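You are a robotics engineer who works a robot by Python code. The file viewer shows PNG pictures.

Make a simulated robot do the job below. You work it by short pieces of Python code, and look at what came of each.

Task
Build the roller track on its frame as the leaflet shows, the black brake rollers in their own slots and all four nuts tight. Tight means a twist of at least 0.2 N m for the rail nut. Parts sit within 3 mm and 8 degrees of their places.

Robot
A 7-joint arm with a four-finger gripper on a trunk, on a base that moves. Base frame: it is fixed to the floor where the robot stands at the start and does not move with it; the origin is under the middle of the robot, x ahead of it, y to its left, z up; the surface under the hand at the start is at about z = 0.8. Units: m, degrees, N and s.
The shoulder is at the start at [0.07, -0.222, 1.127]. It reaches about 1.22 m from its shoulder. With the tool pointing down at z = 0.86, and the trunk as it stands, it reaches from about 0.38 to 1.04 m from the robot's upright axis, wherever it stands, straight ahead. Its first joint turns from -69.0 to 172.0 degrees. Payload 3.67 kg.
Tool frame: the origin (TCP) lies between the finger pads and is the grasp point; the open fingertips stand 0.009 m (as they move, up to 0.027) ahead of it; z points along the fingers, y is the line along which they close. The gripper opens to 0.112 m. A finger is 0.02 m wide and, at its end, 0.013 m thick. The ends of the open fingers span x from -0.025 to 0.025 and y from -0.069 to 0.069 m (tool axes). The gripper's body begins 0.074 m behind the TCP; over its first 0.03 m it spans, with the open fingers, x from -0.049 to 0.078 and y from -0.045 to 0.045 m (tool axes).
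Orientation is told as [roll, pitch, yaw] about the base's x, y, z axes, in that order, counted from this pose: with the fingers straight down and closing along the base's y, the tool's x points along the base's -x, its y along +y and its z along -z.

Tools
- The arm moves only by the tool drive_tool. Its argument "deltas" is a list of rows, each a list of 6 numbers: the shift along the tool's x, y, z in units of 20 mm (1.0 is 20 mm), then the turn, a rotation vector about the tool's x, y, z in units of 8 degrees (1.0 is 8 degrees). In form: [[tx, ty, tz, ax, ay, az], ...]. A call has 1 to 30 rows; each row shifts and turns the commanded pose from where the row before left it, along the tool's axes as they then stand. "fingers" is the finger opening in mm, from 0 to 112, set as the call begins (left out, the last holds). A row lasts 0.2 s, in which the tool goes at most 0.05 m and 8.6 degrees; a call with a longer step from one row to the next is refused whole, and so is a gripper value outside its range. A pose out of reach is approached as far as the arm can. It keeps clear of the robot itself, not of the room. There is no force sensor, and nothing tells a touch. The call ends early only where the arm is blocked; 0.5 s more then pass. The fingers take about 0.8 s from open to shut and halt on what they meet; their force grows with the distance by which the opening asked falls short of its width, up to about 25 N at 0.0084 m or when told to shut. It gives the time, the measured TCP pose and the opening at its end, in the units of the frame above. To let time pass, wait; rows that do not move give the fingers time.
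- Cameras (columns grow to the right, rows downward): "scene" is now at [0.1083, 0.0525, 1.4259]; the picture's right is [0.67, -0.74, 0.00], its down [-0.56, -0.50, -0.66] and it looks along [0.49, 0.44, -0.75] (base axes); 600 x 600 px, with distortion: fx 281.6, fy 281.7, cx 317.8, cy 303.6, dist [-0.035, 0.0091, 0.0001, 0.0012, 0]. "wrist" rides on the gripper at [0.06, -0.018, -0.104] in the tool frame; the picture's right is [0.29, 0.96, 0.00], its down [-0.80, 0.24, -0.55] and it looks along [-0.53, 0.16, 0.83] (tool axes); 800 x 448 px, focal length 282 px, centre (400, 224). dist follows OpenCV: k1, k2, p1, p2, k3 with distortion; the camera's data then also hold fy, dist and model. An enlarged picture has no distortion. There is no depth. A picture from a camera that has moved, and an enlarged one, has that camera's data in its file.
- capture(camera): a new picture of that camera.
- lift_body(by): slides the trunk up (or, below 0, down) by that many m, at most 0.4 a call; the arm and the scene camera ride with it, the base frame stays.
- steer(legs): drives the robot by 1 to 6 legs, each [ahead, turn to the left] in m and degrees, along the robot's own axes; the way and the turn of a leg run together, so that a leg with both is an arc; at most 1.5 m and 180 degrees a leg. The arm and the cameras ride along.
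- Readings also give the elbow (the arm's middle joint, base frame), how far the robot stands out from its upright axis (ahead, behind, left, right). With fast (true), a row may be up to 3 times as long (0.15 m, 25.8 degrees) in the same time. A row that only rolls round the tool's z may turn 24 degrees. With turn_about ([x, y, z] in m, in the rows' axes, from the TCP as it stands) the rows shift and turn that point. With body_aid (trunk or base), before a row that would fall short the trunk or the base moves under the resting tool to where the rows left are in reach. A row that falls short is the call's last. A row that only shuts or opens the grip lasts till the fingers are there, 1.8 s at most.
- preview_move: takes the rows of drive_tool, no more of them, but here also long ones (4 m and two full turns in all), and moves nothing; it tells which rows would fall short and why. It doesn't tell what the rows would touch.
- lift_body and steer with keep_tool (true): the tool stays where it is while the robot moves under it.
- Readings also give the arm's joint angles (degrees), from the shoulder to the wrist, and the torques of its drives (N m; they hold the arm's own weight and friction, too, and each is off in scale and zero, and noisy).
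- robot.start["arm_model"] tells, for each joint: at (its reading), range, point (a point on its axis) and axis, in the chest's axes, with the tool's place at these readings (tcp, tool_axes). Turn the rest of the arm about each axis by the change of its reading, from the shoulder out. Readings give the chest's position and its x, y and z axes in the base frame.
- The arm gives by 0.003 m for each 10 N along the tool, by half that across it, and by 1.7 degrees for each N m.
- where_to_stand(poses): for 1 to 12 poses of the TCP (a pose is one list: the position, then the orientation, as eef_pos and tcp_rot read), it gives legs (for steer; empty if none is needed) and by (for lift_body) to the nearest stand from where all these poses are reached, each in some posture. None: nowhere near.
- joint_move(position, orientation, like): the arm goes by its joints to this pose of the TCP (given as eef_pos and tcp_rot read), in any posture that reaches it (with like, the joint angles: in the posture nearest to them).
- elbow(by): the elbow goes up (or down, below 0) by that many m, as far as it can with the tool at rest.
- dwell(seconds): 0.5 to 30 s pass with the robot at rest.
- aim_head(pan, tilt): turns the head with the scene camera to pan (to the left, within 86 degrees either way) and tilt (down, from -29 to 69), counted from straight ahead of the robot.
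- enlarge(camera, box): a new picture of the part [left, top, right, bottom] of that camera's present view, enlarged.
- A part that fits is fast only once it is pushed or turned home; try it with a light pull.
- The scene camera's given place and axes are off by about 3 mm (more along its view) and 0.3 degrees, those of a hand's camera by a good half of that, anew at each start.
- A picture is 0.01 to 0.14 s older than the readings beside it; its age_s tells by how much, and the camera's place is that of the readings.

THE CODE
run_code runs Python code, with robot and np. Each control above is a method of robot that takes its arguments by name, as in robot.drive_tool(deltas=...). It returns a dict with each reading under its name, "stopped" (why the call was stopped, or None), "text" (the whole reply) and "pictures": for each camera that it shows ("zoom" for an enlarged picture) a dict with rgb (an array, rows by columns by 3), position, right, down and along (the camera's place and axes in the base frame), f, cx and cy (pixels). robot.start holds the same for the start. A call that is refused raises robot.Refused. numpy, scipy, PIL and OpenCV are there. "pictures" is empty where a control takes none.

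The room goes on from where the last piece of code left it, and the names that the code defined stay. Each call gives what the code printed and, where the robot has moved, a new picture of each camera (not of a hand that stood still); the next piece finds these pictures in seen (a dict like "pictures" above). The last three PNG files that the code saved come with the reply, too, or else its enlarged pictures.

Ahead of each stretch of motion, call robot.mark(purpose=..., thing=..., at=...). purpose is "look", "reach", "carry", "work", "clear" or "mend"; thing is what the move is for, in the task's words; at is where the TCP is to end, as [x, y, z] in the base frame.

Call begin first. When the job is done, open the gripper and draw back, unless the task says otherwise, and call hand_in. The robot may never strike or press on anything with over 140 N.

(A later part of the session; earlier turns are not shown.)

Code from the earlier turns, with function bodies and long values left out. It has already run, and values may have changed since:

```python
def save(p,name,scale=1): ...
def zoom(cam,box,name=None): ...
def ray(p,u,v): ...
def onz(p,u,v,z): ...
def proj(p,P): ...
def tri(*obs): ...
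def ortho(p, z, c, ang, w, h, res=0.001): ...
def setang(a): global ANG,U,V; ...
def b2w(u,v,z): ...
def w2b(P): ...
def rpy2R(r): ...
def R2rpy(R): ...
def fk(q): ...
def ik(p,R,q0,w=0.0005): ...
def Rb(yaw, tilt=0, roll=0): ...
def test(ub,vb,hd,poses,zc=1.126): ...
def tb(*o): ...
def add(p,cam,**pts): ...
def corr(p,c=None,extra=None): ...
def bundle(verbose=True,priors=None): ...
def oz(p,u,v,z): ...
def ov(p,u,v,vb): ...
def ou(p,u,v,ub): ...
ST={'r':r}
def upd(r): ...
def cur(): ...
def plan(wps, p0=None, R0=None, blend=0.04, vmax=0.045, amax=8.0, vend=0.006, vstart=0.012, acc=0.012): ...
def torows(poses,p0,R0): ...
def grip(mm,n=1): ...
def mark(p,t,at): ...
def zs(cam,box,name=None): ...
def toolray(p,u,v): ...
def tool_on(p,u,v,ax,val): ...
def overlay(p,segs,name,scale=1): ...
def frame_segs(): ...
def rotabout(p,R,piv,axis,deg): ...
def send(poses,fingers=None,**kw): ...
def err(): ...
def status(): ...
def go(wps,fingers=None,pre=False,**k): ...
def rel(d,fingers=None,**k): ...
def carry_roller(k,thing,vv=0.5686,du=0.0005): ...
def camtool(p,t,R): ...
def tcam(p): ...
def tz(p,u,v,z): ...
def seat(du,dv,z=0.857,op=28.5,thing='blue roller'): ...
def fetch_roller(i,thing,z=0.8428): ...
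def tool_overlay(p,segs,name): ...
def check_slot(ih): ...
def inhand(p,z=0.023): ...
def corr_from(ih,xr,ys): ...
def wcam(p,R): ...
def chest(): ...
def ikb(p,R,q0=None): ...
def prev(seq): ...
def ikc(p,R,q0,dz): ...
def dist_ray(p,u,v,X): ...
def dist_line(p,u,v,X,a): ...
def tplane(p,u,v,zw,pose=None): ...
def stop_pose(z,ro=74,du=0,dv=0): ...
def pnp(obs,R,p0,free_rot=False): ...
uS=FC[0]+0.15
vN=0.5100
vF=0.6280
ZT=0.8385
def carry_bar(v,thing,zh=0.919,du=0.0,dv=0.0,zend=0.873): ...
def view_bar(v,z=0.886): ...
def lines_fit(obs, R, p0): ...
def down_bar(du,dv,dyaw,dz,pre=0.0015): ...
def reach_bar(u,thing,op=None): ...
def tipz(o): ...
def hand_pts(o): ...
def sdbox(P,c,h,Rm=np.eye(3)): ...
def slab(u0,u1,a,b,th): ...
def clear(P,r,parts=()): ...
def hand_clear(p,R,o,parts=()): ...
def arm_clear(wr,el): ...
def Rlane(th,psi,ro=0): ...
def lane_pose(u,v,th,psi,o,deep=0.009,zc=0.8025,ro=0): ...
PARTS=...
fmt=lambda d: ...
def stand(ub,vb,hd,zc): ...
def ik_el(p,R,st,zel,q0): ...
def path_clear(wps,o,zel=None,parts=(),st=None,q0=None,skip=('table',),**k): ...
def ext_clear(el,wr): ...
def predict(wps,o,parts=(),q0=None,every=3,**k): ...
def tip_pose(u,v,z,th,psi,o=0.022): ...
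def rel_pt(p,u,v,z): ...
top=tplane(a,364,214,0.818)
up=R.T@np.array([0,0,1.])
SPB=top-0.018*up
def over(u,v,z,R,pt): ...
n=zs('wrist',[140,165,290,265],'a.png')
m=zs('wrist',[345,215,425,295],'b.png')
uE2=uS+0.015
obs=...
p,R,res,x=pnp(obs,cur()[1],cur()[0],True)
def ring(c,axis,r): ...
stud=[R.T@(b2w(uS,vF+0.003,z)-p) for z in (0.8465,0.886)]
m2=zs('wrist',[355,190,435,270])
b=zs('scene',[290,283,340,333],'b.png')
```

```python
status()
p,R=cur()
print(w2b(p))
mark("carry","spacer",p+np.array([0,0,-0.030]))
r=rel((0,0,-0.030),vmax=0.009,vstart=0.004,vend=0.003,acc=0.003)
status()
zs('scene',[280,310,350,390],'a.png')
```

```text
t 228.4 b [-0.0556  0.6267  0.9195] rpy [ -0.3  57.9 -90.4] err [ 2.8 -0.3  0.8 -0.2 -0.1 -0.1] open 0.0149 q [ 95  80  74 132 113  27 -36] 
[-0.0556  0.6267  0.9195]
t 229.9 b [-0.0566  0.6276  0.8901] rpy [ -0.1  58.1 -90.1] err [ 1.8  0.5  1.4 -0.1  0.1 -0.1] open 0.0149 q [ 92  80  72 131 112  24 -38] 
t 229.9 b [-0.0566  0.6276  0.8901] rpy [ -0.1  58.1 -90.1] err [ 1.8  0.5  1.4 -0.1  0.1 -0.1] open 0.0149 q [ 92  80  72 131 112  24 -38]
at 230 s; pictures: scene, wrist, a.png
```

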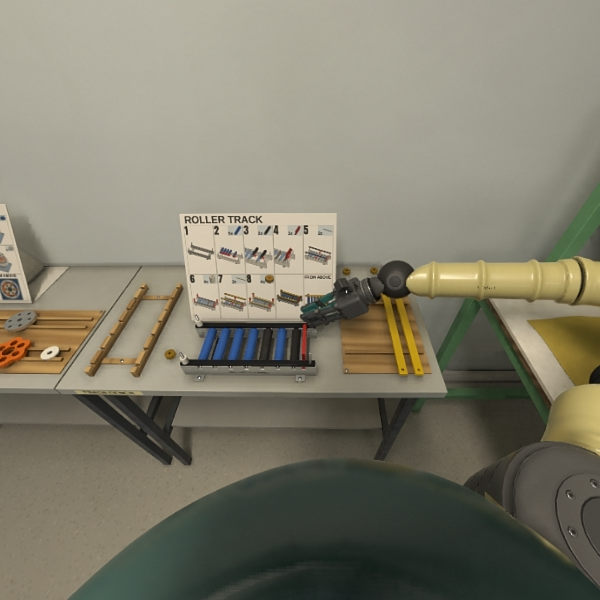

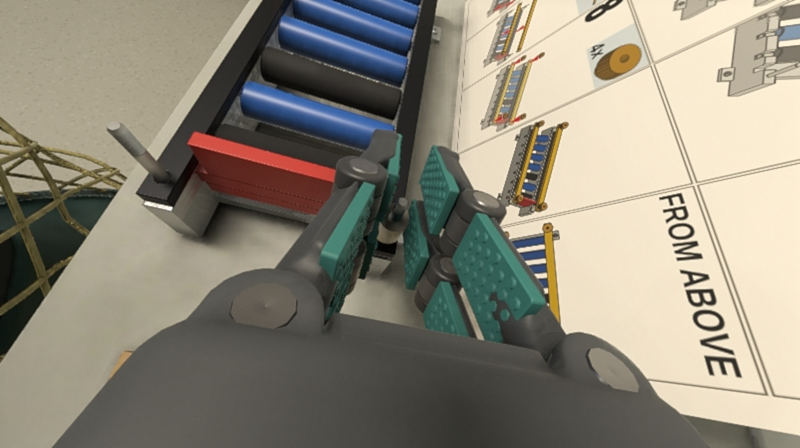

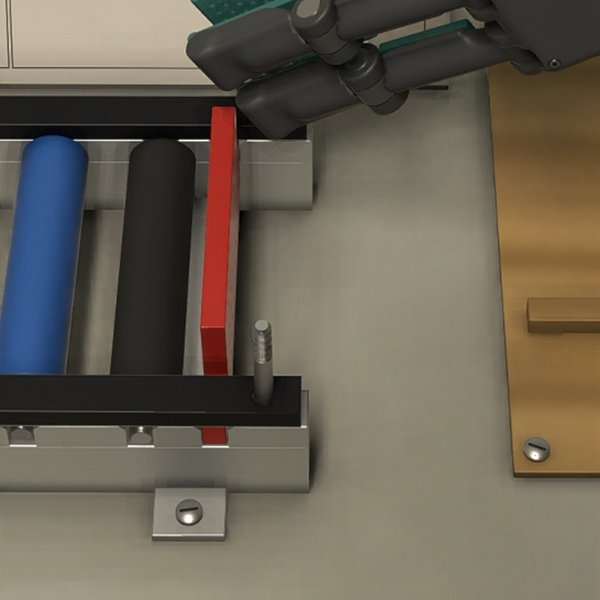

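```python
zs('wrist',[340,160,460,280],'a.png')
import inspect
print(PARTS)
```

```text
{'spA': (-0.2498, 0.9168, 0.008, 0.018), 'nut4': (-0.181, 0.9152, 0.013, 0.016), 'spB': (-0.0165, 0.925, 0.008, 0.018), 'nut1': (0.0484, 0.903, 0.013, 0.016), 'nut2': (0.142, 0.907, 0.013, 0.016)}
at 230 s; pictures: a.png
```

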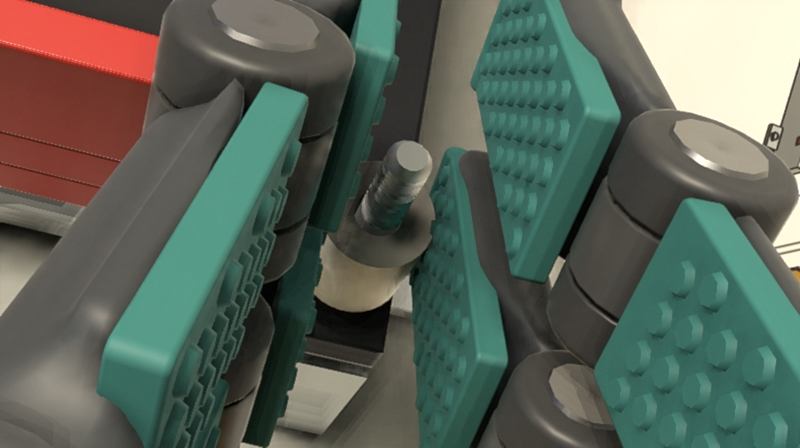

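```python
PARTS['nut4']=(-0.181,0.9145,0.013,0.016); PARTS['nut1']=(0.0505,0.9014,0.013,0.016); PARTS['nut2']=(0.1457,0.9068,0.013,0.016); PARTS.pop('spB',None)
p0,R0=ST['chain']
o=0.033
pg,Rg=lane_pose(-0.181,0.9145,58,9,o,deep=0.012)
print(w2b(pg))
h=Rg[:,2].copy(); h[2]=0; h/=np.linalg.norm(h)
phov=pg-h*0.05+np.array([0,0,0.025])
wps=[(p0+b2w(0.03,0,0.02),R0),(b2w(0.07,0.67,0.915),Rlane(58,3)),(b2w(0.085,0.895,0.885),Rlane(58,9)),(b2w(0.0,0.905,0.875),Rlane(58,9)),(phov,Rg)]
print(w2b(phov))
q=predict(wps,o,list(PARTS.values()) if False else PARTS,every=2,blend=[0.015,0.04,0.04,0.03])
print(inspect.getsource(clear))
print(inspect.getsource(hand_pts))
```

```text
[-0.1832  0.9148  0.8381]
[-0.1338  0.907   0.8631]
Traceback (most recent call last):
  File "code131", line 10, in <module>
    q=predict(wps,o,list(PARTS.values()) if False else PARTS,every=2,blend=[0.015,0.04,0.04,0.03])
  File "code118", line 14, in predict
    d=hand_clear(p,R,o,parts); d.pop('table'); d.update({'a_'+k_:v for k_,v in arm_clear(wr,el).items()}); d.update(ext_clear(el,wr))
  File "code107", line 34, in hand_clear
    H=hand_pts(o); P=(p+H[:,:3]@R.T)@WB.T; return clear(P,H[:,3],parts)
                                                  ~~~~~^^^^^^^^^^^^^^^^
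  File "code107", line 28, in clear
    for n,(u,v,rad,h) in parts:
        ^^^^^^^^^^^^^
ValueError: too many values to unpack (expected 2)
at 230 s; pictures: none, as the robot has not moved
```

```python
q=predict(wps,o,list(PARTS.items()),every=2,blend=[0.015,0.04,0.04,0.03])
```

```text
0 [-0.05  0.63  0.9 ] [ 93  81  73 131 114  26 -40] 0.0 [0.58 0.46 1.11] {'leaf': 52, 'base': 64, 'board': 67, 'tray': 107}
2 [0.   0.64 0.91] [ 94  87  74 130 122  31 -48] 0.0 [0.61 0.41 1.11] {'leaf': 48, 'board': 60, 'base': 74, 'tray': 90}
4 [0.07 0.69 0.91] [ 94  91  75 124 130  36 -58] 0.0 [0.63 0.38 1.11] {'leaf': 41, 'board': 56, 'tray': 81, 'base': 90}
6 [0.08 0.77 0.9 ] [ 93  86  75 113 136  38 -64] 0.0 [0.6  0.42 1.11] {'leaf': 34, 'board': 45, 'base': 87, 'tray': 94}
8 [0.08 0.86 0.89] [ 92  79  76 101 142  39 -69] 0.0 [0.57 0.47 1.11] {'board': 35, 'nut1': 44, 'wall': 59, 'nut2': 64}
10 [0.04 0.9  0.88] [ 90  72  76  96 143  37 -69] 0.0 [0.53 0.52 1.11] {'wall': 15, 'nut1': 31, 'a_wall': 37, 'base': 46}
12 [-0.05  0.91  0.87] [ 91  65  74  95 141  31 -63] 0.0 [0.48 0.57 1.11] {'wall': 10, 'sR': 26, 'a_wall': 32, 'base': 34}
14 [-0.12  0.91  0.86] [ 92  59  72  94 139  27 -59] 0.0 [0.44 0.6  1.12] {'wall': 9, 'sR': 15, 'base': 28, 'a_wall': 31}
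16 [-0.13  0.91  0.86] [ 92  57  72  93 139  26 -58] 0.0 [0.42 0.6  1.12] {'wall': 9, 'sR': 16, 'base': 27, 'a_wall': 30}
at 230 s; pictures: none, as the robot has not moved
```

```python
mark("clear","spacer",p0+b2w(0.03,0,0.02))
grip(33)
phov=phov+b2w(0,-0.001,0)
wps=[(p0+b2w(0.03,0,0.02),R0),(b2w(0.07,0.67,0.915),Rlane(58,3)),(b2w(0.085,0.890,0.885),Rlane(58,9)),(b2w(0.0,0.902,0.875),Rlane(58,9)),(phov,Rg)]
mark("reach","knurled nut",pg)
go(wps,blend=[0.015,0.04,0.04,0.03])
print(ST['r']['elbow'] if 'elbow' in ST['r'] else ST['r'].keys())
A=zs('scene',[280,310,350,390],'a.png')
Wp=zs('wrist',[300,100,500,300],'b.png')
```

```text
t 230.7 b [-0.0555  0.6259  0.8908] rpy [  0.   57.6 -90.1] err [ 2.9 -1.1  2.1 -0.  -0.4 -0.1] open 0.0336 q [ 93  80  72 131 112  25 -37] 
t 234.5 b [-0.1326  0.9069  0.8631] rpy [ -0.1  57.8 -98.8] err [ 1.2  0.9 -0.  -0.1 -0.2  0.2] open 0.0336 q [ 92  57  71  93 140  26 -59] 
[0.7195, -0.1612, 1.1213]
at 234 s; pictures: scene, wrist, a.png, b.png
```

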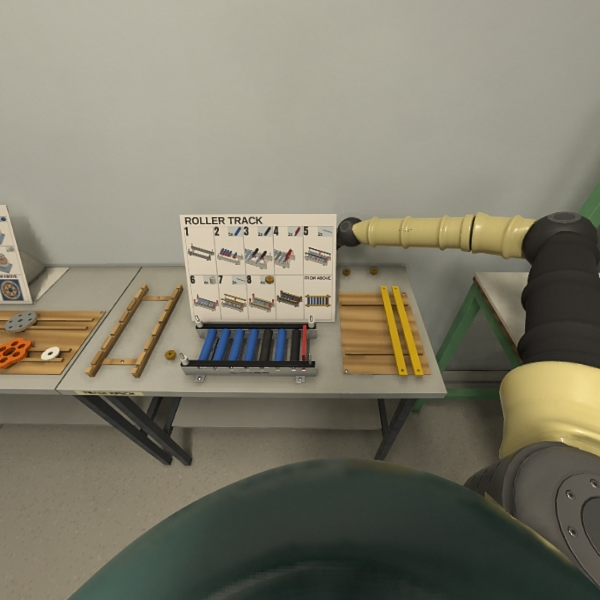

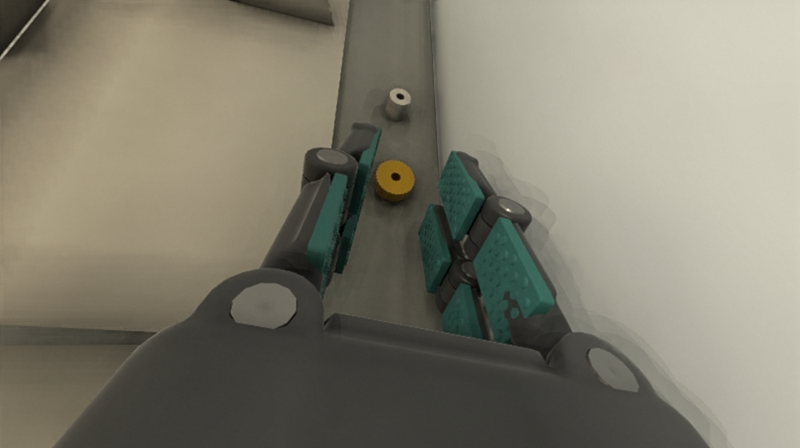

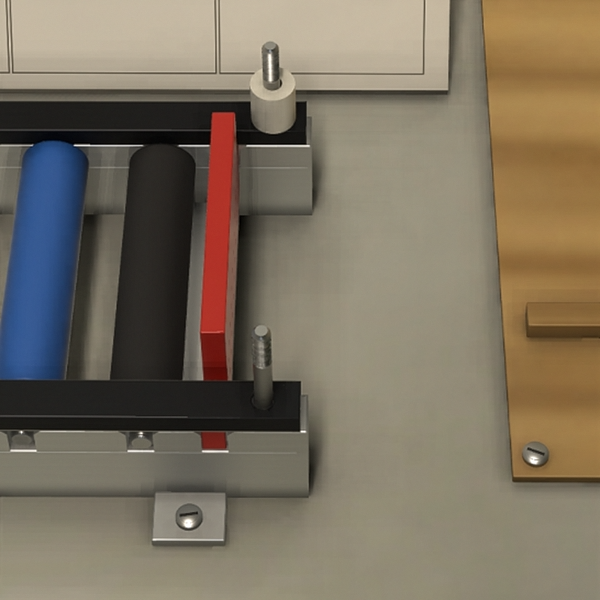

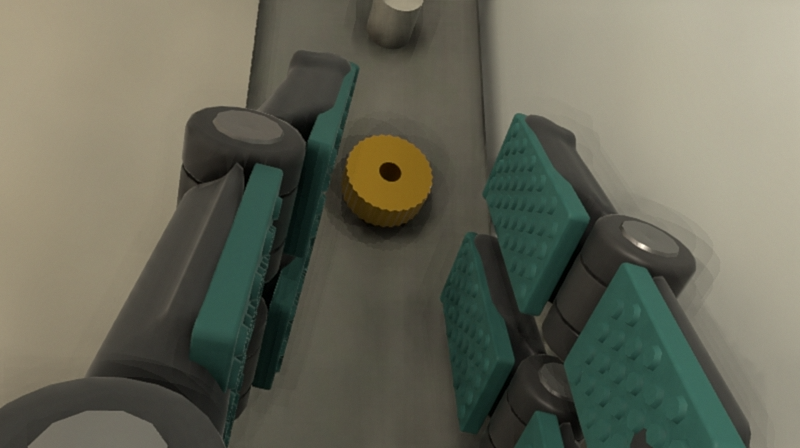

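```python
print(rel_pt(Wp,390,171,0.816))
for xy in [(346,172),(433,174),(389,134),(389,211)]: print(rel_pt(Wp,*xy,0.816))
W2=zs('wrist',[360,70,440,150],'a.png')
```

```text
[-0.1817  0.9147  0.816 ]
[-0.1792  0.9017  0.816 ]
[-0.1828  0.9278  0.816 ]
[-0.1947  0.9141  0.816 ]
[-0.1683  0.9145  0.816 ]
at 234 s; pictures: a.png
```

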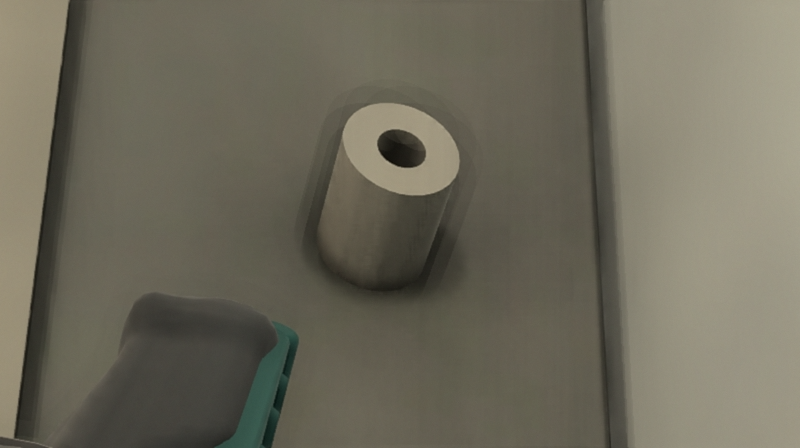

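```python
print(rel_pt(W2,401,148,0.818))
e=np.array([0.0012,0.0009])
nu,nv=np.array([-0.1817,0.9147])-e*0.8
pg,Rg=lane_pose(nu,nv,58,9,0.033,deep=0.004,zc=0.803)
ppre=pg-h*0.014+np.array([0,0,0.004])
print(hand_clear(pg,Rg,0.033,list(PARTS.items())))
go([(ppre,Rg),(pg,Rg)],blend=0.008,vmax=0.014,vstart=0.006,vend=0.003,acc=0.004)
print(ST['r']['joint torques'])
Wp=zs('wrist',[330,160,490,320],'a.png')
```

```text
[-0.2512  0.9168  0.818 ]
{'leaf': np.float64(0.04476337685601438), 'sL': np.float64(0.1173370920346214), 'sR': np.float64(0.011507761734850333), 'base': np.float64(0.013246071643099412), 'board': np.float64(0.09371019067450541), 'wall': np.float64(0.0030984890168607483), 'table': np.float64(0.0029999999999998916), 'spA': np.float64(0.04012221823506271), 'nut4': np.float64(0.0032230902116931904), 'nut1': np.float64(0.09383851519587783), 'nut2': np.float64(0.1423598367855981)}
t 236.3 b [-0.1744  0.9135  0.8396] rpy [  0.   57.8 -98.8] err [ 2.6  0.5  1.  -0.  -0.2  0.2] open 0.0336 q [ 90  52  71  90 140  23 -59] 
[41.37, -2.76, 20.59, 0.6, 0.66, -0.52, -0.11]
at 236 s; pictures: scene, wrist, a.png
```

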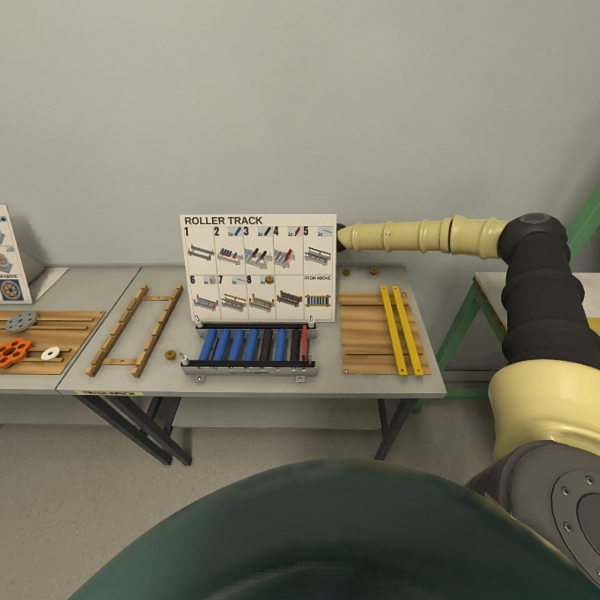

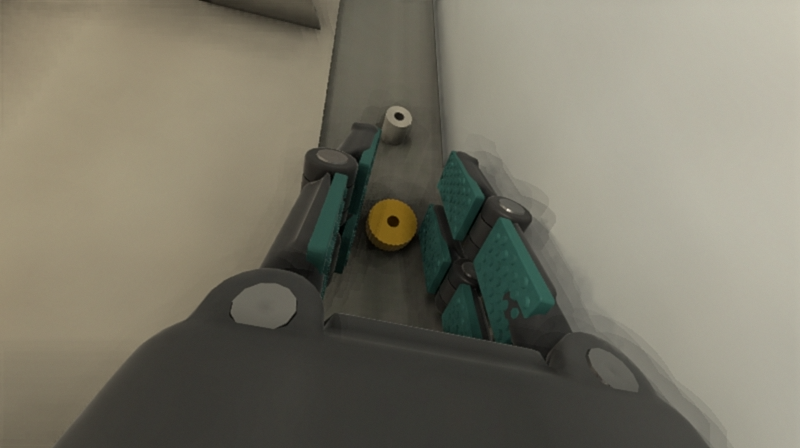

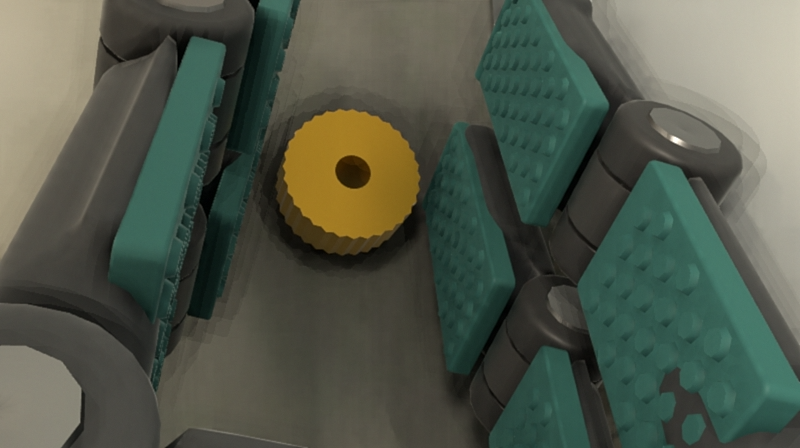

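```python
print(tplane(Wp,352,172,0.816), rel_pt(Wp,352,172,0.816))
a=tplane(Wp,283,165,0.816); b=tplane(Wp,419,178,0.816); print(a,b,np.linalg.norm(a-b))
t,R=cur(); c=tplane(Wp,352,172,0.816); print('band centre',c+R.T@np.array([0,0,-0.005]), 'tip',tipz(0.026))
```

```text
[-0.0167  0.0005  0.0177] [-0.1803  0.915   0.816 ]
[-0.0178 -0.0121  0.016 ] [-0.0155  0.0132  0.0196] 0.02565813711086602
band centre [-0.0209  0.0005  0.0204] tip 0.02716362433464518
at 236 s; pictures: none, as the robot has not moved
```

```python
grip(20)
Wp=zs('wrist',[330,160,490,320],'a.png')
pg,Rg=ST['chain']
NB=Rg.T@(b2w(nu,nv,0.8)-pg)   # nut bottom centre in tool coords (commanded)
print(NB)
N4=(0.098,0.866)
pp,Rp=over(N4[0],N4[1],0.8,Rg,NB)
print(w2b(pp))
wps=[(pg-h*0.01+np.array([0,0,0.02]),Rg),(b2w(-0.10,0.904,0.872),Rg),(b2w(0.03,0.900,0.878),Rg),(pp+np.array([0,0,0.035]),Rg),(pp+np.array([0,0,0.004]),Rg)]
parts=[(k,v) for k,v in PARTS.items() if k!='nut4']
q=predict(wps,0.026,parts,every=1,blend=[0.01,0.03,0.03,0.015],vend=0.003)
```

```text
t 237.0 b [-0.1746  0.9138  0.8394] rpy [ -0.1  57.9 -98.9] err [ 2.3  0.7  0.8 -0.1 -0.1  0.2] open 0.0257 q [ 90  52  72  90 140  23 -59] 
[-0.0297 -0.      0.0254]
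[0.1037 0.8651 0.8386]
0 [-0.17  0.91  0.85] [ 91  53  71  91 140  23 -58] 0.0 [0.39 0.62 1.11] {'wall': 7, 'sR': 13, 'base': 19, 'a_wall': 25}
1 [-0.16  0.91  0.86] [ 92  55  71  92 139  24 -58] 0.0 [0.4  0.62 1.12] {'wall': 9, 'sR': 14, 'a_wall': 27, 'base': 27}
2 [-0.13  0.91  0.87] [ 92  58  71  94 140  26 -59] 0.0 [0.43 0.6  1.12] {'wall': 13, 'sR': 19, 'a_wall': 30, 'base': 31}
3 [-0.09  0.9   0.87] [ 92  62  72  95 140  28 -61] 0.0 [0.46 0.58 1.12] {'wall': 16, 'sR': 24, 'a_wall': 34, 'base': 36}
4 [-0.05  0.9   0.87] [ 92  65  73  96 141  31 -64] 0.0 [0.49 0.56 1.12] {'wall': 17, 'sR': 29, 'a_wall': 35, 'base': 37}
5 [-0.01  0.9   0.88] [ 92  69  74  96 142  34 -66] 0.0 [0.51 0.54 1.12] {'wall': 18, 'a_wall': 36, 'base': 39, 'nut1': 48}
6 [0.03 0.9  0.88] [ 91  72  74  96 143  36 -69] 0.0 [0.53 0.52 1.11] {'wall': 24, 'nut1': 28, 'a_wall': 42, 'base': 43}
7 [0.07 0.88 0.88] [ 91  76  75  98 144  38 -71] 0.0 [0.56 0.49 1.11] {'nut1': 24, 'board': 37, 'wall': 39, 'nut2': 50}
8 [0.1  0.87 0.87] [ 91  79  75  99 144  39 -73] 0.0 [0.57 0.47 1.11] {'board': 23, 'nut1': 38, 'nut2': 39, 'wall': 53}
9 [0.1  0.87 0.85] [ 89  79  74  99 146  38 -75] 0.0 [0.57 0.47 1.11] {'board': 15, 'nut2': 25, 'nut1': 34, 'wall': 54}
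10 [0.1  0.87 0.85] [ 88  79  74  99 146  38 -76] 0.0 [0.57 0.47 1.11] {'board': 13, 'nut2': 18, 'nut1': 29, 'wall': 54}
11 [0.1  0.87 0.84] [ 88  79  74  99 147  38 -77] 0.0 [0.57 0.47 1.11] {'board': 11, 'nut2': 15, 'nut1': 28, 'wall': 54}
at 237 s; pictures: scene, wrist, a.png
```

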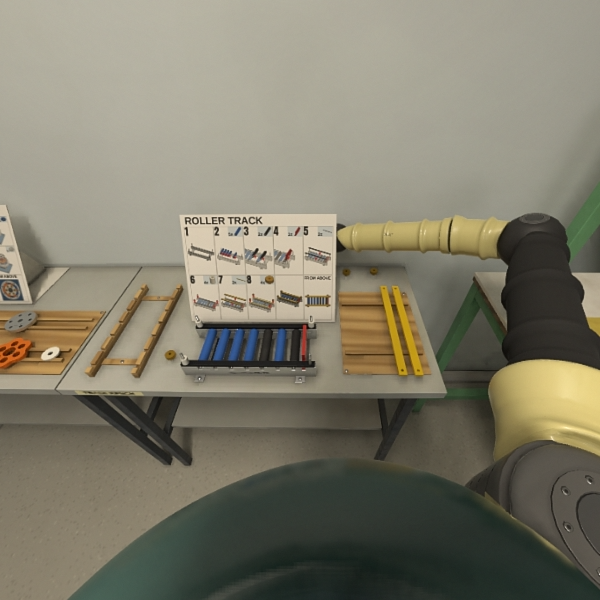

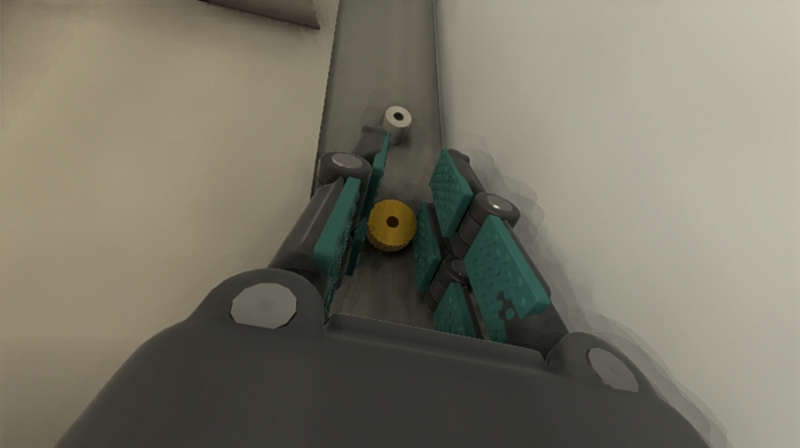

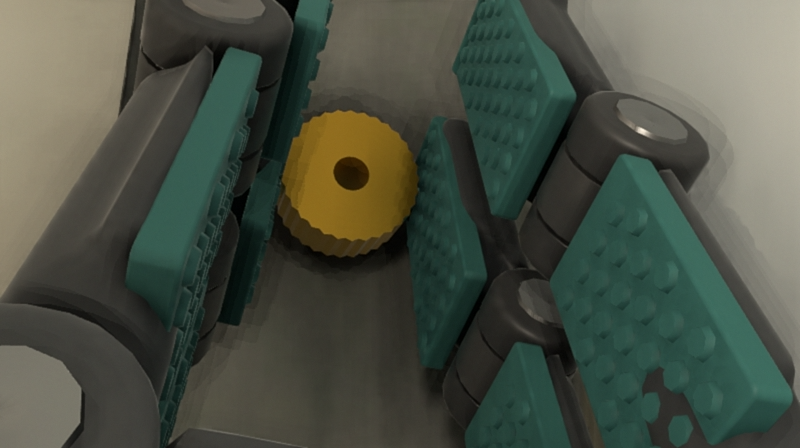

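```python
W2=zs('wrist',[360,80,440,160],'b.png')
mark("carry","knurled nut",pp)
wps=[(pg-h*0.01+np.array([0,0,0.02]),Rg),(b2w(-0.10,0.904,0.872),Rg),(b2w(0.03,0.900,0.880),Rg),(pp+np.array([0,0,0.035]),Rg),(pp+np.array([0,0,0.001]),Rg)]
go(wps,blend=[0.01,0.03,0.03,0.015],vend=0.002,vstart=0.008)
print(ST['r']['joint torques'])
A=zs('scene',[335,260,395,320],'a.png')
Wp=zs('wrist',[330,160,490,320],'c.png')
```

```text
t 239.8 b [0.106  0.8659 0.8413] rpy [ -0.1  57.7 -99. ] err [ 2.3  0.9  1.7 -0.1 -0.3  0. ] open 0.0257 q [ 87  79  75  98 147  38 -77] 
[26.49, 1.09, 20.35, 2.06, 0.85, -0.3, -0.12]
at 240 s; pictures: scene, wrist, b.png, a.png, c.png
```

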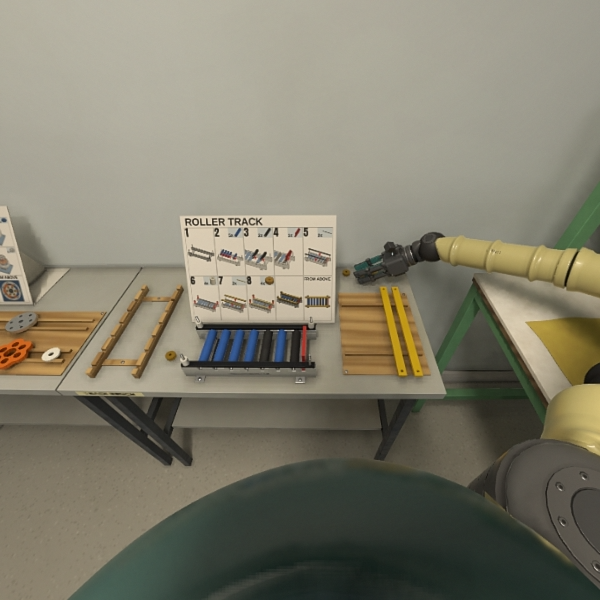

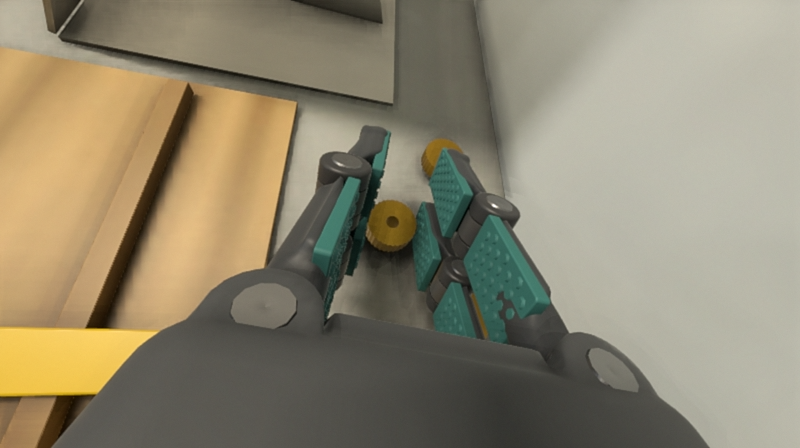

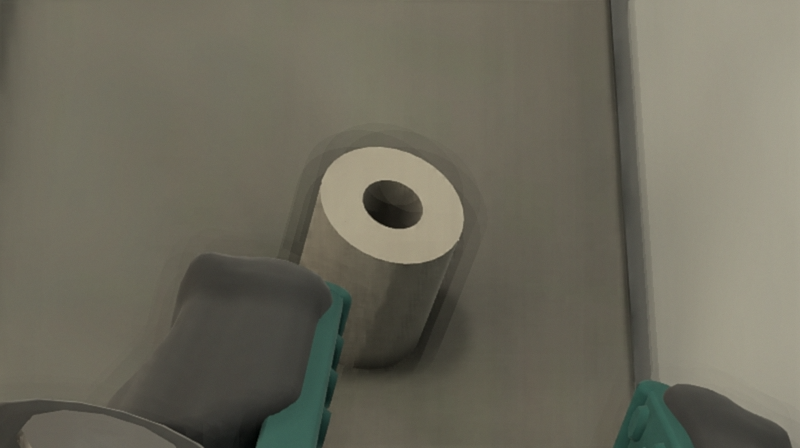

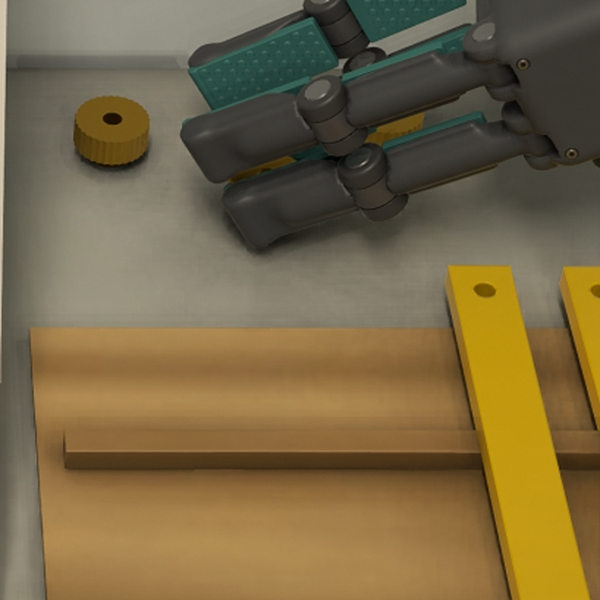

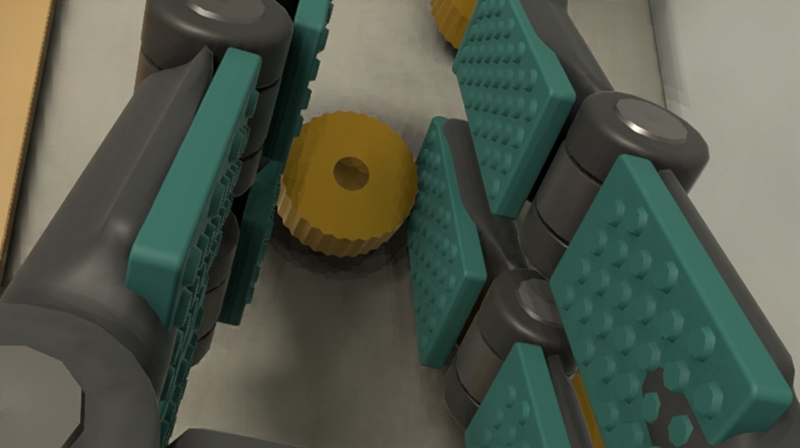

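```python
print(rel_pt(W2,392,204,0.818))
PARTS['nut4']=(0.098,0.866,0.013,0.016)
PARTS['spA']=(-0.2515,0.9162,0.008,0.018)
o=0.022
for th in (58,62,65,68,71):
  for psi in (7,9,11):
    pg,Rg2=lane_pose(-0.2515,0.9162,th,psi,o,deep=0.005,zc=0.803)
    d=hand_clear(pg,Rg2,o,[]); d.pop('table')
    out=[]
    for zel in (1.11,1.07):
        q,e,el,wr=ik_el(pg,Rg2,chest(),zel,np.array([90,45,70,88,145,23,-59.]))
        a=arm_clear(wr,el); a.pop('table')
        out.append((q.round().astype(int).tolist(),round(e,3),fmt(a)))
    print(th,psi,fmt(d)); [print('    ',x) for x in out]
```

```text
[-0.2499  0.9169  0.818 ]
58 7 {'wall': 2, 'base': 21, 'sR': 23, 'leaf': 53}
     ([89, 45, 72, 86, 141, 23, -59], np.float64(0.0), {'leaf': -3, 'wall': 15, 'sR': 23, 'base': 110})
     ([82, 46, 82, 86, 127, 27, -50], np.float64(0.0), {'leaf': 1, 'wall': 15, 'sR': 22, 'base': 110})
58 9 {'wall': 4, 'sR': 17, 'base': 21, 'leaf': 47}
     ([89, 46, 72, 87, 137, 21, -54], np.float64(0.0), {'leaf': -7, 'sR': 17, 'wall': 22, 'base': 110})
     ([82, 47, 82, 87, 123, 25, -45], np.float64(0.0), {'leaf': -3, 'sR': 16, 'wall': 22, 'base': 110})
58 11 {'wall': 6, 'sR': 10, 'base': 21, 'leaf': 41}
     ([89, 46, 72, 88, 132, 19, -48], np.float64(0.0), {'leaf': -11, 'sR': 11, 'wall': 28, 'base': 109})
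     ([82, 47, 82, 88, 119, 23, -40], np.float64(0.0), {'leaf': -7, 'sR': 11, 'wall': 28, 'base': 109})
62 7 {'wall': 2, 'base': 20, 'sR': 21, 'leaf': 59}
     ([90, 46, 70, 86, 156, 20, -73], np.float64(0.0), {'leaf': 6, 'wall': 16, 'sR': 24, 'base': 96})
     ([83, 47, 81, 86, 139, 23, -61], np.float64(0.0), {'leaf': 9, 'wall': 16, 'sR': 23, 'base': 96})
62 9 {'wall': 5, 'sR': 15, 'base': 20, 'leaf': 53}
     ([90, 46, 70, 87, 153, 18, -69], np.float64(0.0), {'leaf': 1, 'sR': 17, 'wall': 23, 'base': 95})
     ([83, 47, 81, 87, 135, 21, -56], np.float64(0.0), {'leaf': 5, 'sR': 17, 'wall': 23, 'base': 95})
62 11 {'wall': 7, 'sR': 8, 'base': 20, 'leaf': 46}
     ([90, 46, 70, 88, 149, 16, -64], np.float64(0.0), {'leaf': -3, 'sR': 10, 'wall': 30, 'base': 95})
     ([82, 48, 81, 88, 130, 19, -51], np.float64(0.0), {'leaf': 1, 'sR': 10, 'wall': 30, 'base': 95})
65 7 {'wall': 3, 'base': 20, 'sR': 21, 'leaf': 63}
     ([88, 46, 70, 86, 164, 20, -82], np.float64(0.001), {'leaf': 13, 'wall': 17, 'sR': 23, 'base': 85})
     ([83, 47, 79, 86, 149, 22, -71], np.float64(0.0), {'leaf': 16, 'wall': 17, 'sR': 23, 'base': 85})
65 9 {'wall': 6, 'sR': 14, 'base': 20, 'leaf': 57}
     ([89, 46, 70, 87, 164, 17, -81], np.float64(0.001), {'leaf': 8, 'sR': 16, 'wall': 25, 'base': 84})
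     ([83, 48, 79, 87, 146, 19, -67], np.float64(0.0), {'leaf': 11, 'sR': 16, 'wall': 25, 'base': 84})
65 11 {'sR': 7, 'wall': 8, 'base': 19, 'leaf': 51}
     ([90, 47, 69, 88, 164, 14, -80], np.float64(0.0), {'leaf': 3, 'sR': 10, 'wall': 32, 'base': 84})
     ([83, 48, 79, 88, 142, 17, -62], np.float64(0.0), {'leaf': 7, 'sR': 10, 'wall': 32, 'base': 84})
68 7 {'wall': 4, 'base': 19, 'sR': 21, 'sL': 67}
     ([84, 47, 76, 86, 164, 20, -84], np.float64(0.004), {'wall': 18, 'leaf': 21, 'sR': 23, 'base': 74})
     ([83, 48, 78, 86, 161, 21, -82], np.float64(0.0), {'wall': 18, 'leaf': 22, 'sR': 23, 'base': 74})
68 9 {'wall': 7, 'sR': 14, 'base': 18, 'leaf': 62}
     ([85, 48, 75, 87, 164, 17, -83], np.float64(0.004), {'leaf': 16, 'sR': 16, 'wall': 26, 'base': 74})
     ([83, 48, 78, 87, 159, 18, -80], np.float64(0.0), {'sR': 16, 'leaf': 17, 'wall': 26, 'base': 73})
68 11 {'sR': 8, 'wall': 8, 'base': 17, 'leaf': 56}
     ([85, 48, 74, 88, 164, 15, -82], np.float64(0.004), {'sR': 10, 'leaf': 12, 'wall': 33, 'base': 73})
     ([83, 48, 78, 88, 157, 15, -77], np.float64(0.0), {'sR': 10, 'leaf': 13, 'wall': 33, 'base': 72})
71 7 {'wall': 4, 'base': 16, 'sR': 19, 'sL': 69}
     ([80, 48, 81, 86, 164, 21, -87], np.float64(0.007), {'wall': 19, 'sR': 23, 'leaf': 29, 'base': 63})
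     ([79, 48, 82, 86, 164, 21, -87], np.float64(0.002), {'wall': 19, 'sR': 23, 'leaf': 29, 'base': 62})
71 9 {'wall': 7, 'sR': 13, 'base': 15, 'leaf': 67}
     ([80, 48, 81, 87, 164, 18, -86], np.float64(0.007), {'sR': 17, 'leaf': 24, 'wall': 27, 'base': 63})
     ([80, 48, 81, 87, 164, 18, -86], np.float64(0.002), {'sR': 17, 'leaf': 25, 'wall': 26, 'base': 61})
71 11 {'sR': 7, 'wall': 9, 'base': 13, 'leaf': 60}
     ([80, 49, 80, 88, 164, 15, -85], np.float64(0.007), {'sR': 10, 'leaf': 19, 'wall': 34, 'base': 62})
     ([80, 49, 80, 88, 164, 15, -85], np.float64(0.002), {'sR': 11, 'leaf': 20, 'wall': 34, 'base': 61})
at 240 s; pictures: none, as the robot has not moved
```

```python
TH,PS=66.5,8.5
su,sv=-0.2520,0.9162
PARTS['spA']=(su,sv,0.008,0.018)
pgA,RgA=lane_pose(su,sv,TH,PS,o,deep=0.005,zc=0.803)
hA=RgA[:,2].copy(); hA[2]=0; hA/=np.linalg.norm(hA)
phA=pgA-hA*0.04+np.array([0,0,0.022])
p0,R0=ST['chain']
wpsA=[(p0+b2w(0.004,0,0.035),R0),(b2w(0.04,0.898,0.872),Rlane(61,PS)),(b2w(-0.06,0.903,0.866),Rlane(64,PS)),(phA,RgA)]
q=predict(wpsA+[(pgA,RgA)],0.033,list(PARTS.items()),every=1,blend=[0.015,0.03,0.03,0.01])
go(wpsA+[(pgA,RgA)],pre=True,blend=[0.015,0.03,0.03,0.01])
```

```text
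0 [0.11 0.87 0.85] [ 88  79  75  99 146  38 -76] 0.0 [0.57 0.47 1.11] {'nut4': 4, 'board': 11, 'nut2': 20, 'nut1': 32}
1 [0.1  0.87 0.87] [ 89  80  75  99 145  39 -74] 0.0 [0.57 0.47 1.11] {'nut4': 18, 'board': 20, 'nut2': 35, 'nut1': 41}
2 [0.08 0.88 0.87] [ 89  77  76  98 147  38 -74] 0.0 [0.56 0.49 1.11] {'nut1': 24, 'nut4': 29, 'board': 32, 'wall': 37}
3 [0.04 0.89 0.87] [ 88  73  77  96 149  36 -75] 0.0 [0.54 0.52 1.11] {'wall': 22, 'nut1': 23, 'base': 40, 'nut4': 42}
4 [-0.    0.9   0.87] [ 87  70  77  95 150  33 -75] 0.0 [0.51 0.54 1.1 ] {'wall': 16, 'base': 33, 'a_wall': 37, 'nut1': 38}
5 [-0.04  0.9   0.87] [ 86  66  78  95 151  30 -75] 0.0 [0.49 0.56 1.1 ] {'wall': 14, 'sR': 25, 'base': 31, 'a_wall': 35}
6 [-0.08  0.9   0.86] [ 85  63  78  94 151  27 -74] 0.0 [0.47 0.58 1.09] {'wall': 13, 'sR': 20, 'base': 29, 'a_wall': 33}
7 [-0.13  0.91  0.86] [ 85  59  78  93 151  25 -74] 0.0 [0.44 0.59 1.09] {'wall': 11, 'sR': 13, 'base': 27, 'a_wall': 32}
8 [-0.17  0.91  0.86] [ 85  55  78  92 151  22 -73] 0.0 [0.41 0.61 1.09] {'sR': 8, 'wall': 9, 'base': 26, 'a_wall': 30}
9 [-0.21  0.91  0.86] [ 84  52  79  90 152  20 -72] 0.0 [0.38 0.63 1.08] {'wall': 7, 'sR': 8, 'base': 23, 'a_leaf': 24}
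10 [-0.23  0.91  0.85] [ 83  49  79  88 152  20 -73] 0.0 [0.36 0.63 1.07] {'wall': 4, 'spA': 12, 'sR': 16, 'base': 16}
11 [-0.24  0.91  0.84] [ 82  48  79  87 152  19 -73] 0.0 [0.35 0.64 1.07] {'wall': 3, 'spA': 9, 'base': 15, 'a_leaf': 17}
12 [-0.24  0.91  0.84] [ 82  48  79  87 152  19 -73] 0.0 [0.35 0.64 1.07] {'wall': 2, 'spA': 9, 'base': 15, 'a_leaf': 15}
13 every row is in reach
at 240 s; pictures: scene, wrist
```

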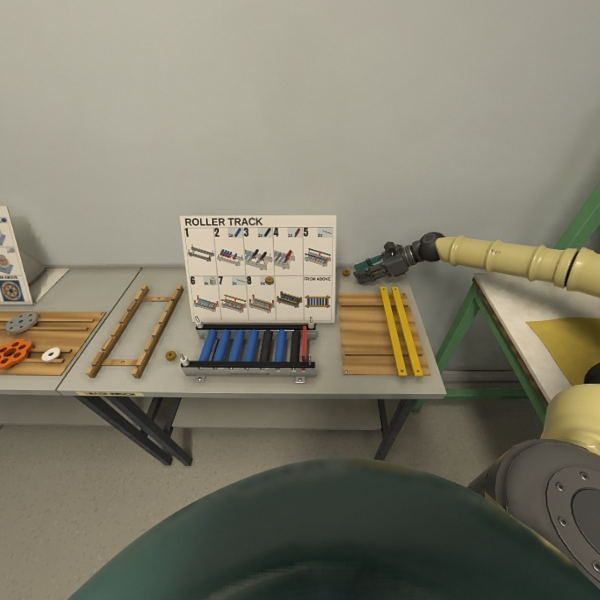

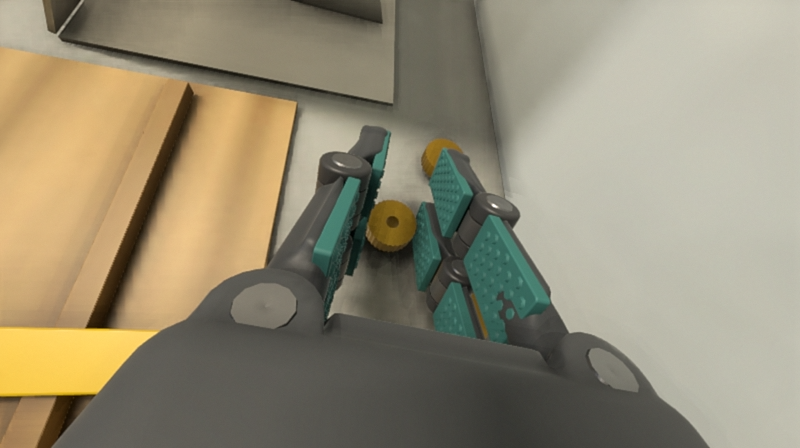

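```python
rel((0,0,-0.0015),vstart=0.002,vend=0.002)
p0,R0=ST['chain']
mark("clear","knurled nut",p0+b2w(0.004,0,0.035))
grip(31)
mark("reach","spacer",pgA)
phA2=phA+b2w(0,-0.001,0)
wpsA=[(p0+b2w(0.004,0,0.037),R0),(b2w(0.04,0.898,0.874),Rlane(61,PS)),(b2w(-0.06,0.9035,0.866),Rlane(64,PS)),(phA2,RgA)]
go(wpsA,blend=[0.015,0.03,0.03],vstart=0.008,vmax=0.04)
print(w2b(np.array(ST['r']['elbow'])))
A=zs('scene',[335,220,415,300],'a.png')
Wp=zs('wrist',[320,120,480,280],'b.png')
```

```text
t 240.3 b [0.1071 0.8654 0.8396] rpy [  0.   57.8 -98.8] err [ 3.3  0.3  1.5 -0.  -0.2  0.1] open 0.0257 q [ 87  79  75  98 147  38 -77] 
t 241.1 b [0.1048 0.8639 0.8407] rpy [ -0.2  57.8 -99. ] err [ 1.1 -1.2  2.6 -0.1 -0.2  0.1] open 0.0308 q [ 87  79  75  98 147  38 -77] 
t 244.1 b [-0.2021  0.9067  0.8596] rpy [  0.1  66.3 -97.9] err [ 0.6 -1.1  0.9  0.  -0.2  0.5] open 0.0308 q [ 80  53  86  91 141  23 -64] 
[0.3915 0.6185 1.0594]
at 244 s; pictures: scene, wrist, a.png, b.png
```

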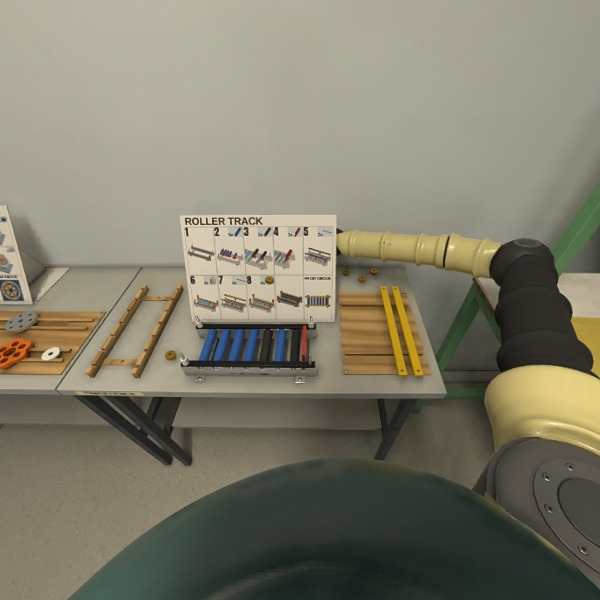

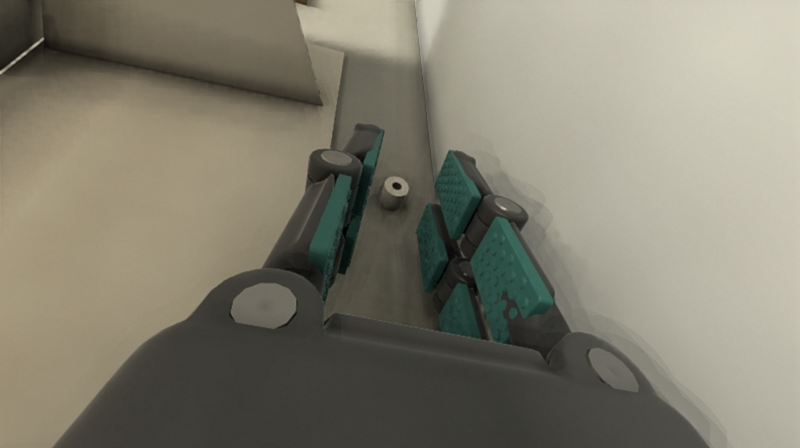

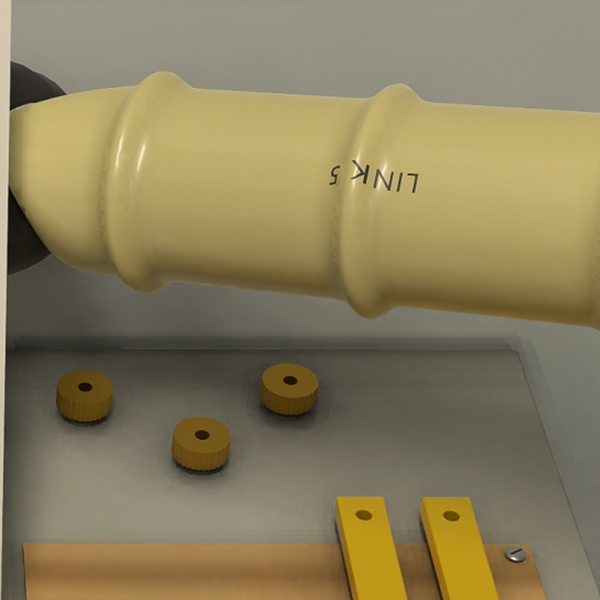

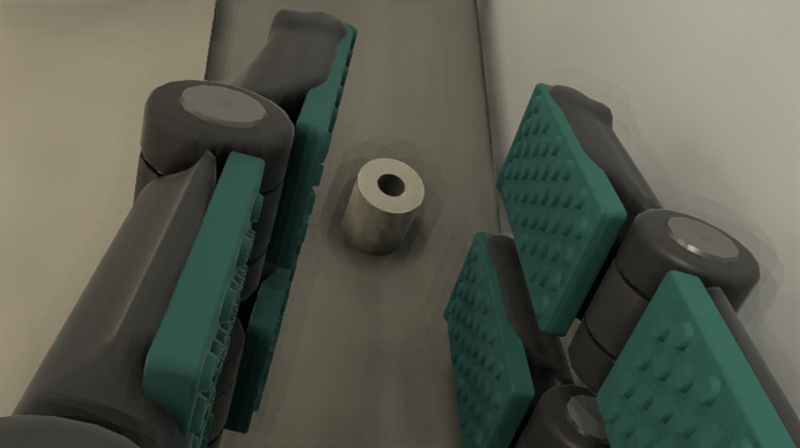

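```python
N4=oz(A,202,435,0.816); N1=oz(A,85,387,0.816); N2=oz(A,290,381,0.816); print(N1,N4,N2, oz(A,364,515,0.821), oz(A,451,516,0.821))
m=rel_pt(Wp,391,185,0.818); print(m)
e=np.array([0.0006,-0.0011])
su,sv=m[:2]-e*0.7
pgA,RgA=lane_pose(su,sv,TH,PS,0.022,deep=0.005,zc=0.8028)
print(su,sv,fmt(hand_clear(pgA,RgA,0.023,[])))
ppre=pgA-hA*0.016+np.array([0,0,0.005])+b2w(0,-0.0005,0)
go([(ppre,RgA),(pgA,RgA)],fingers=23,blend=0.008,vmax=0.010,vstart=0.004,vend=0.003,acc=0.003)
print(ST['r']['joint torques'])
Wp=zs('wrist',[330,160,490,320],'b.png')
```

```text
[0.0503 0.9013 0.816 ] [0.1009 0.8671 0.816 ] [0.1458 0.9062 0.816 ] [0.1638 0.8081 0.821 ] [0.201  0.8077 0.821 ]
[-0.2516  0.9162  0.818 ]
-0.25201999999999997 0.9169700000000001 {'table': 3, 'wall': 5, 'sR': 16, 'base': 19}
t 245.9 b [-0.241   0.9146  0.8363] rpy [ -0.1  66.3 -98.6] err [ 1.2 -0.9 -0.2 -0.1 -0.2  0. ] open 0.0227 q [ 78  48  86  87 140  21 -64] 
[43.58, 4.5, 20.03, 3.16, 0.33, -0.59, 0.01]
at 246 s; pictures: scene, wrist, b.png
```

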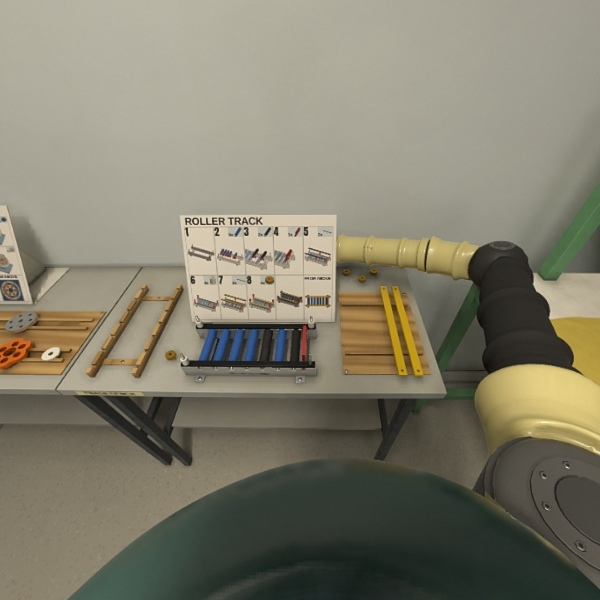

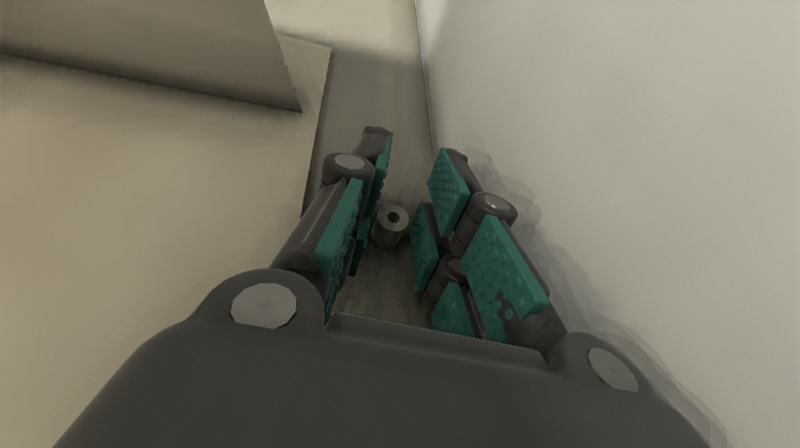

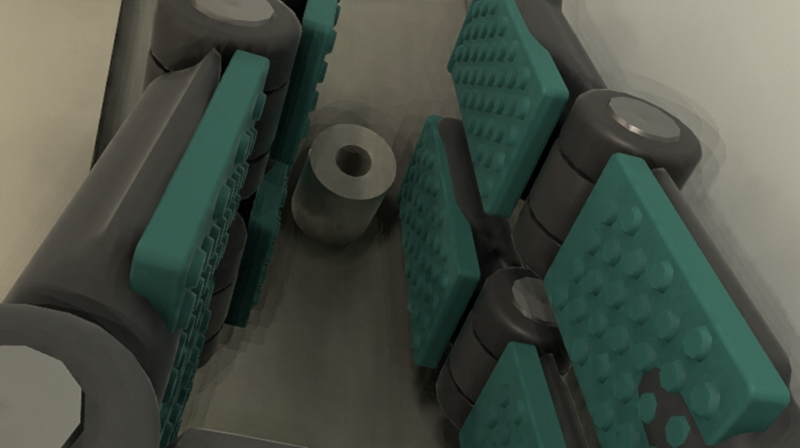

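```python
c=tplane(Wp,352,160,0.818); t,R=cur(); print(c, c+R.T@np.array([0,0,-0.009]))
grip(10)
Wp=zs('wrist',[350,180,430,260],'b.png')
pgA,RgA=ST['chain']
SPA=RgA.T@(b2w(su,sv,0.8)-pgA); print(SPA)
for psi in (-5,0,5,11,16):
    Rn=Rlane(TH,psi); pn,_=over(uS,vN,0.8465,Rn,SPA)
    q,e,el,wr=ik_el(pn,Rn,chest(),1.06,np.array([85,85,80,135,113,27,-36.]))
    d=hand_clear(pn,Rn,0.015,[]); d.update(ext_clear(el,wr))
    print(psi,q.round(),round(e,3),el.round(2),fmt(d))
```

```text
[-0.013  -0.0005  0.0158] [-0.0212 -0.0005  0.0194]
t 246.5 b [-0.2411  0.9144  0.8368] rpy [ -0.1  66.4 -98.7] err [ 1.2 -1.1  0.3 -0.1 -0.1 -0.2] open 0.0154 q [ 78  48  86  87 140  21 -64] 
[-0.0296 -0.      0.0236]
-5 [ 32.  84. 126. 142. 112.  20. -47.] 0.0 [0.61 0.41 1.06] {'table': 49, 'board': 50, 'tray': 57, 'gtop': 82}
0 [ 26.  84. 131. 144.  97.  17. -31.] 0.0 [0.61 0.41 1.06] {'table': 49, 'board': 50, 'tray': 54, 'gtop': 82}
5 [ 24.  84. 132. 144.  92.  14. -26.] 0.061 [0.61 0.4  1.06] {'table': 49, 'board': 50, 'tray': 53, 'gtop': 79}
11 [ 22.  84. 132. 144.  89.  11. -22.] 0.146 [0.61 0.4  1.06] {'table': 49, 'board': 50, 'tray': 52, 'gtop': 76}
16 [ 21.  84. 132. 144.  85.   9. -17.] 0.218 [0.61 0.4  1.06] {'table': 49, 'board': 50, 'tray': 52, 'gtop': 72}
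at 247 s; pictures: scene, wrist, b.png
```

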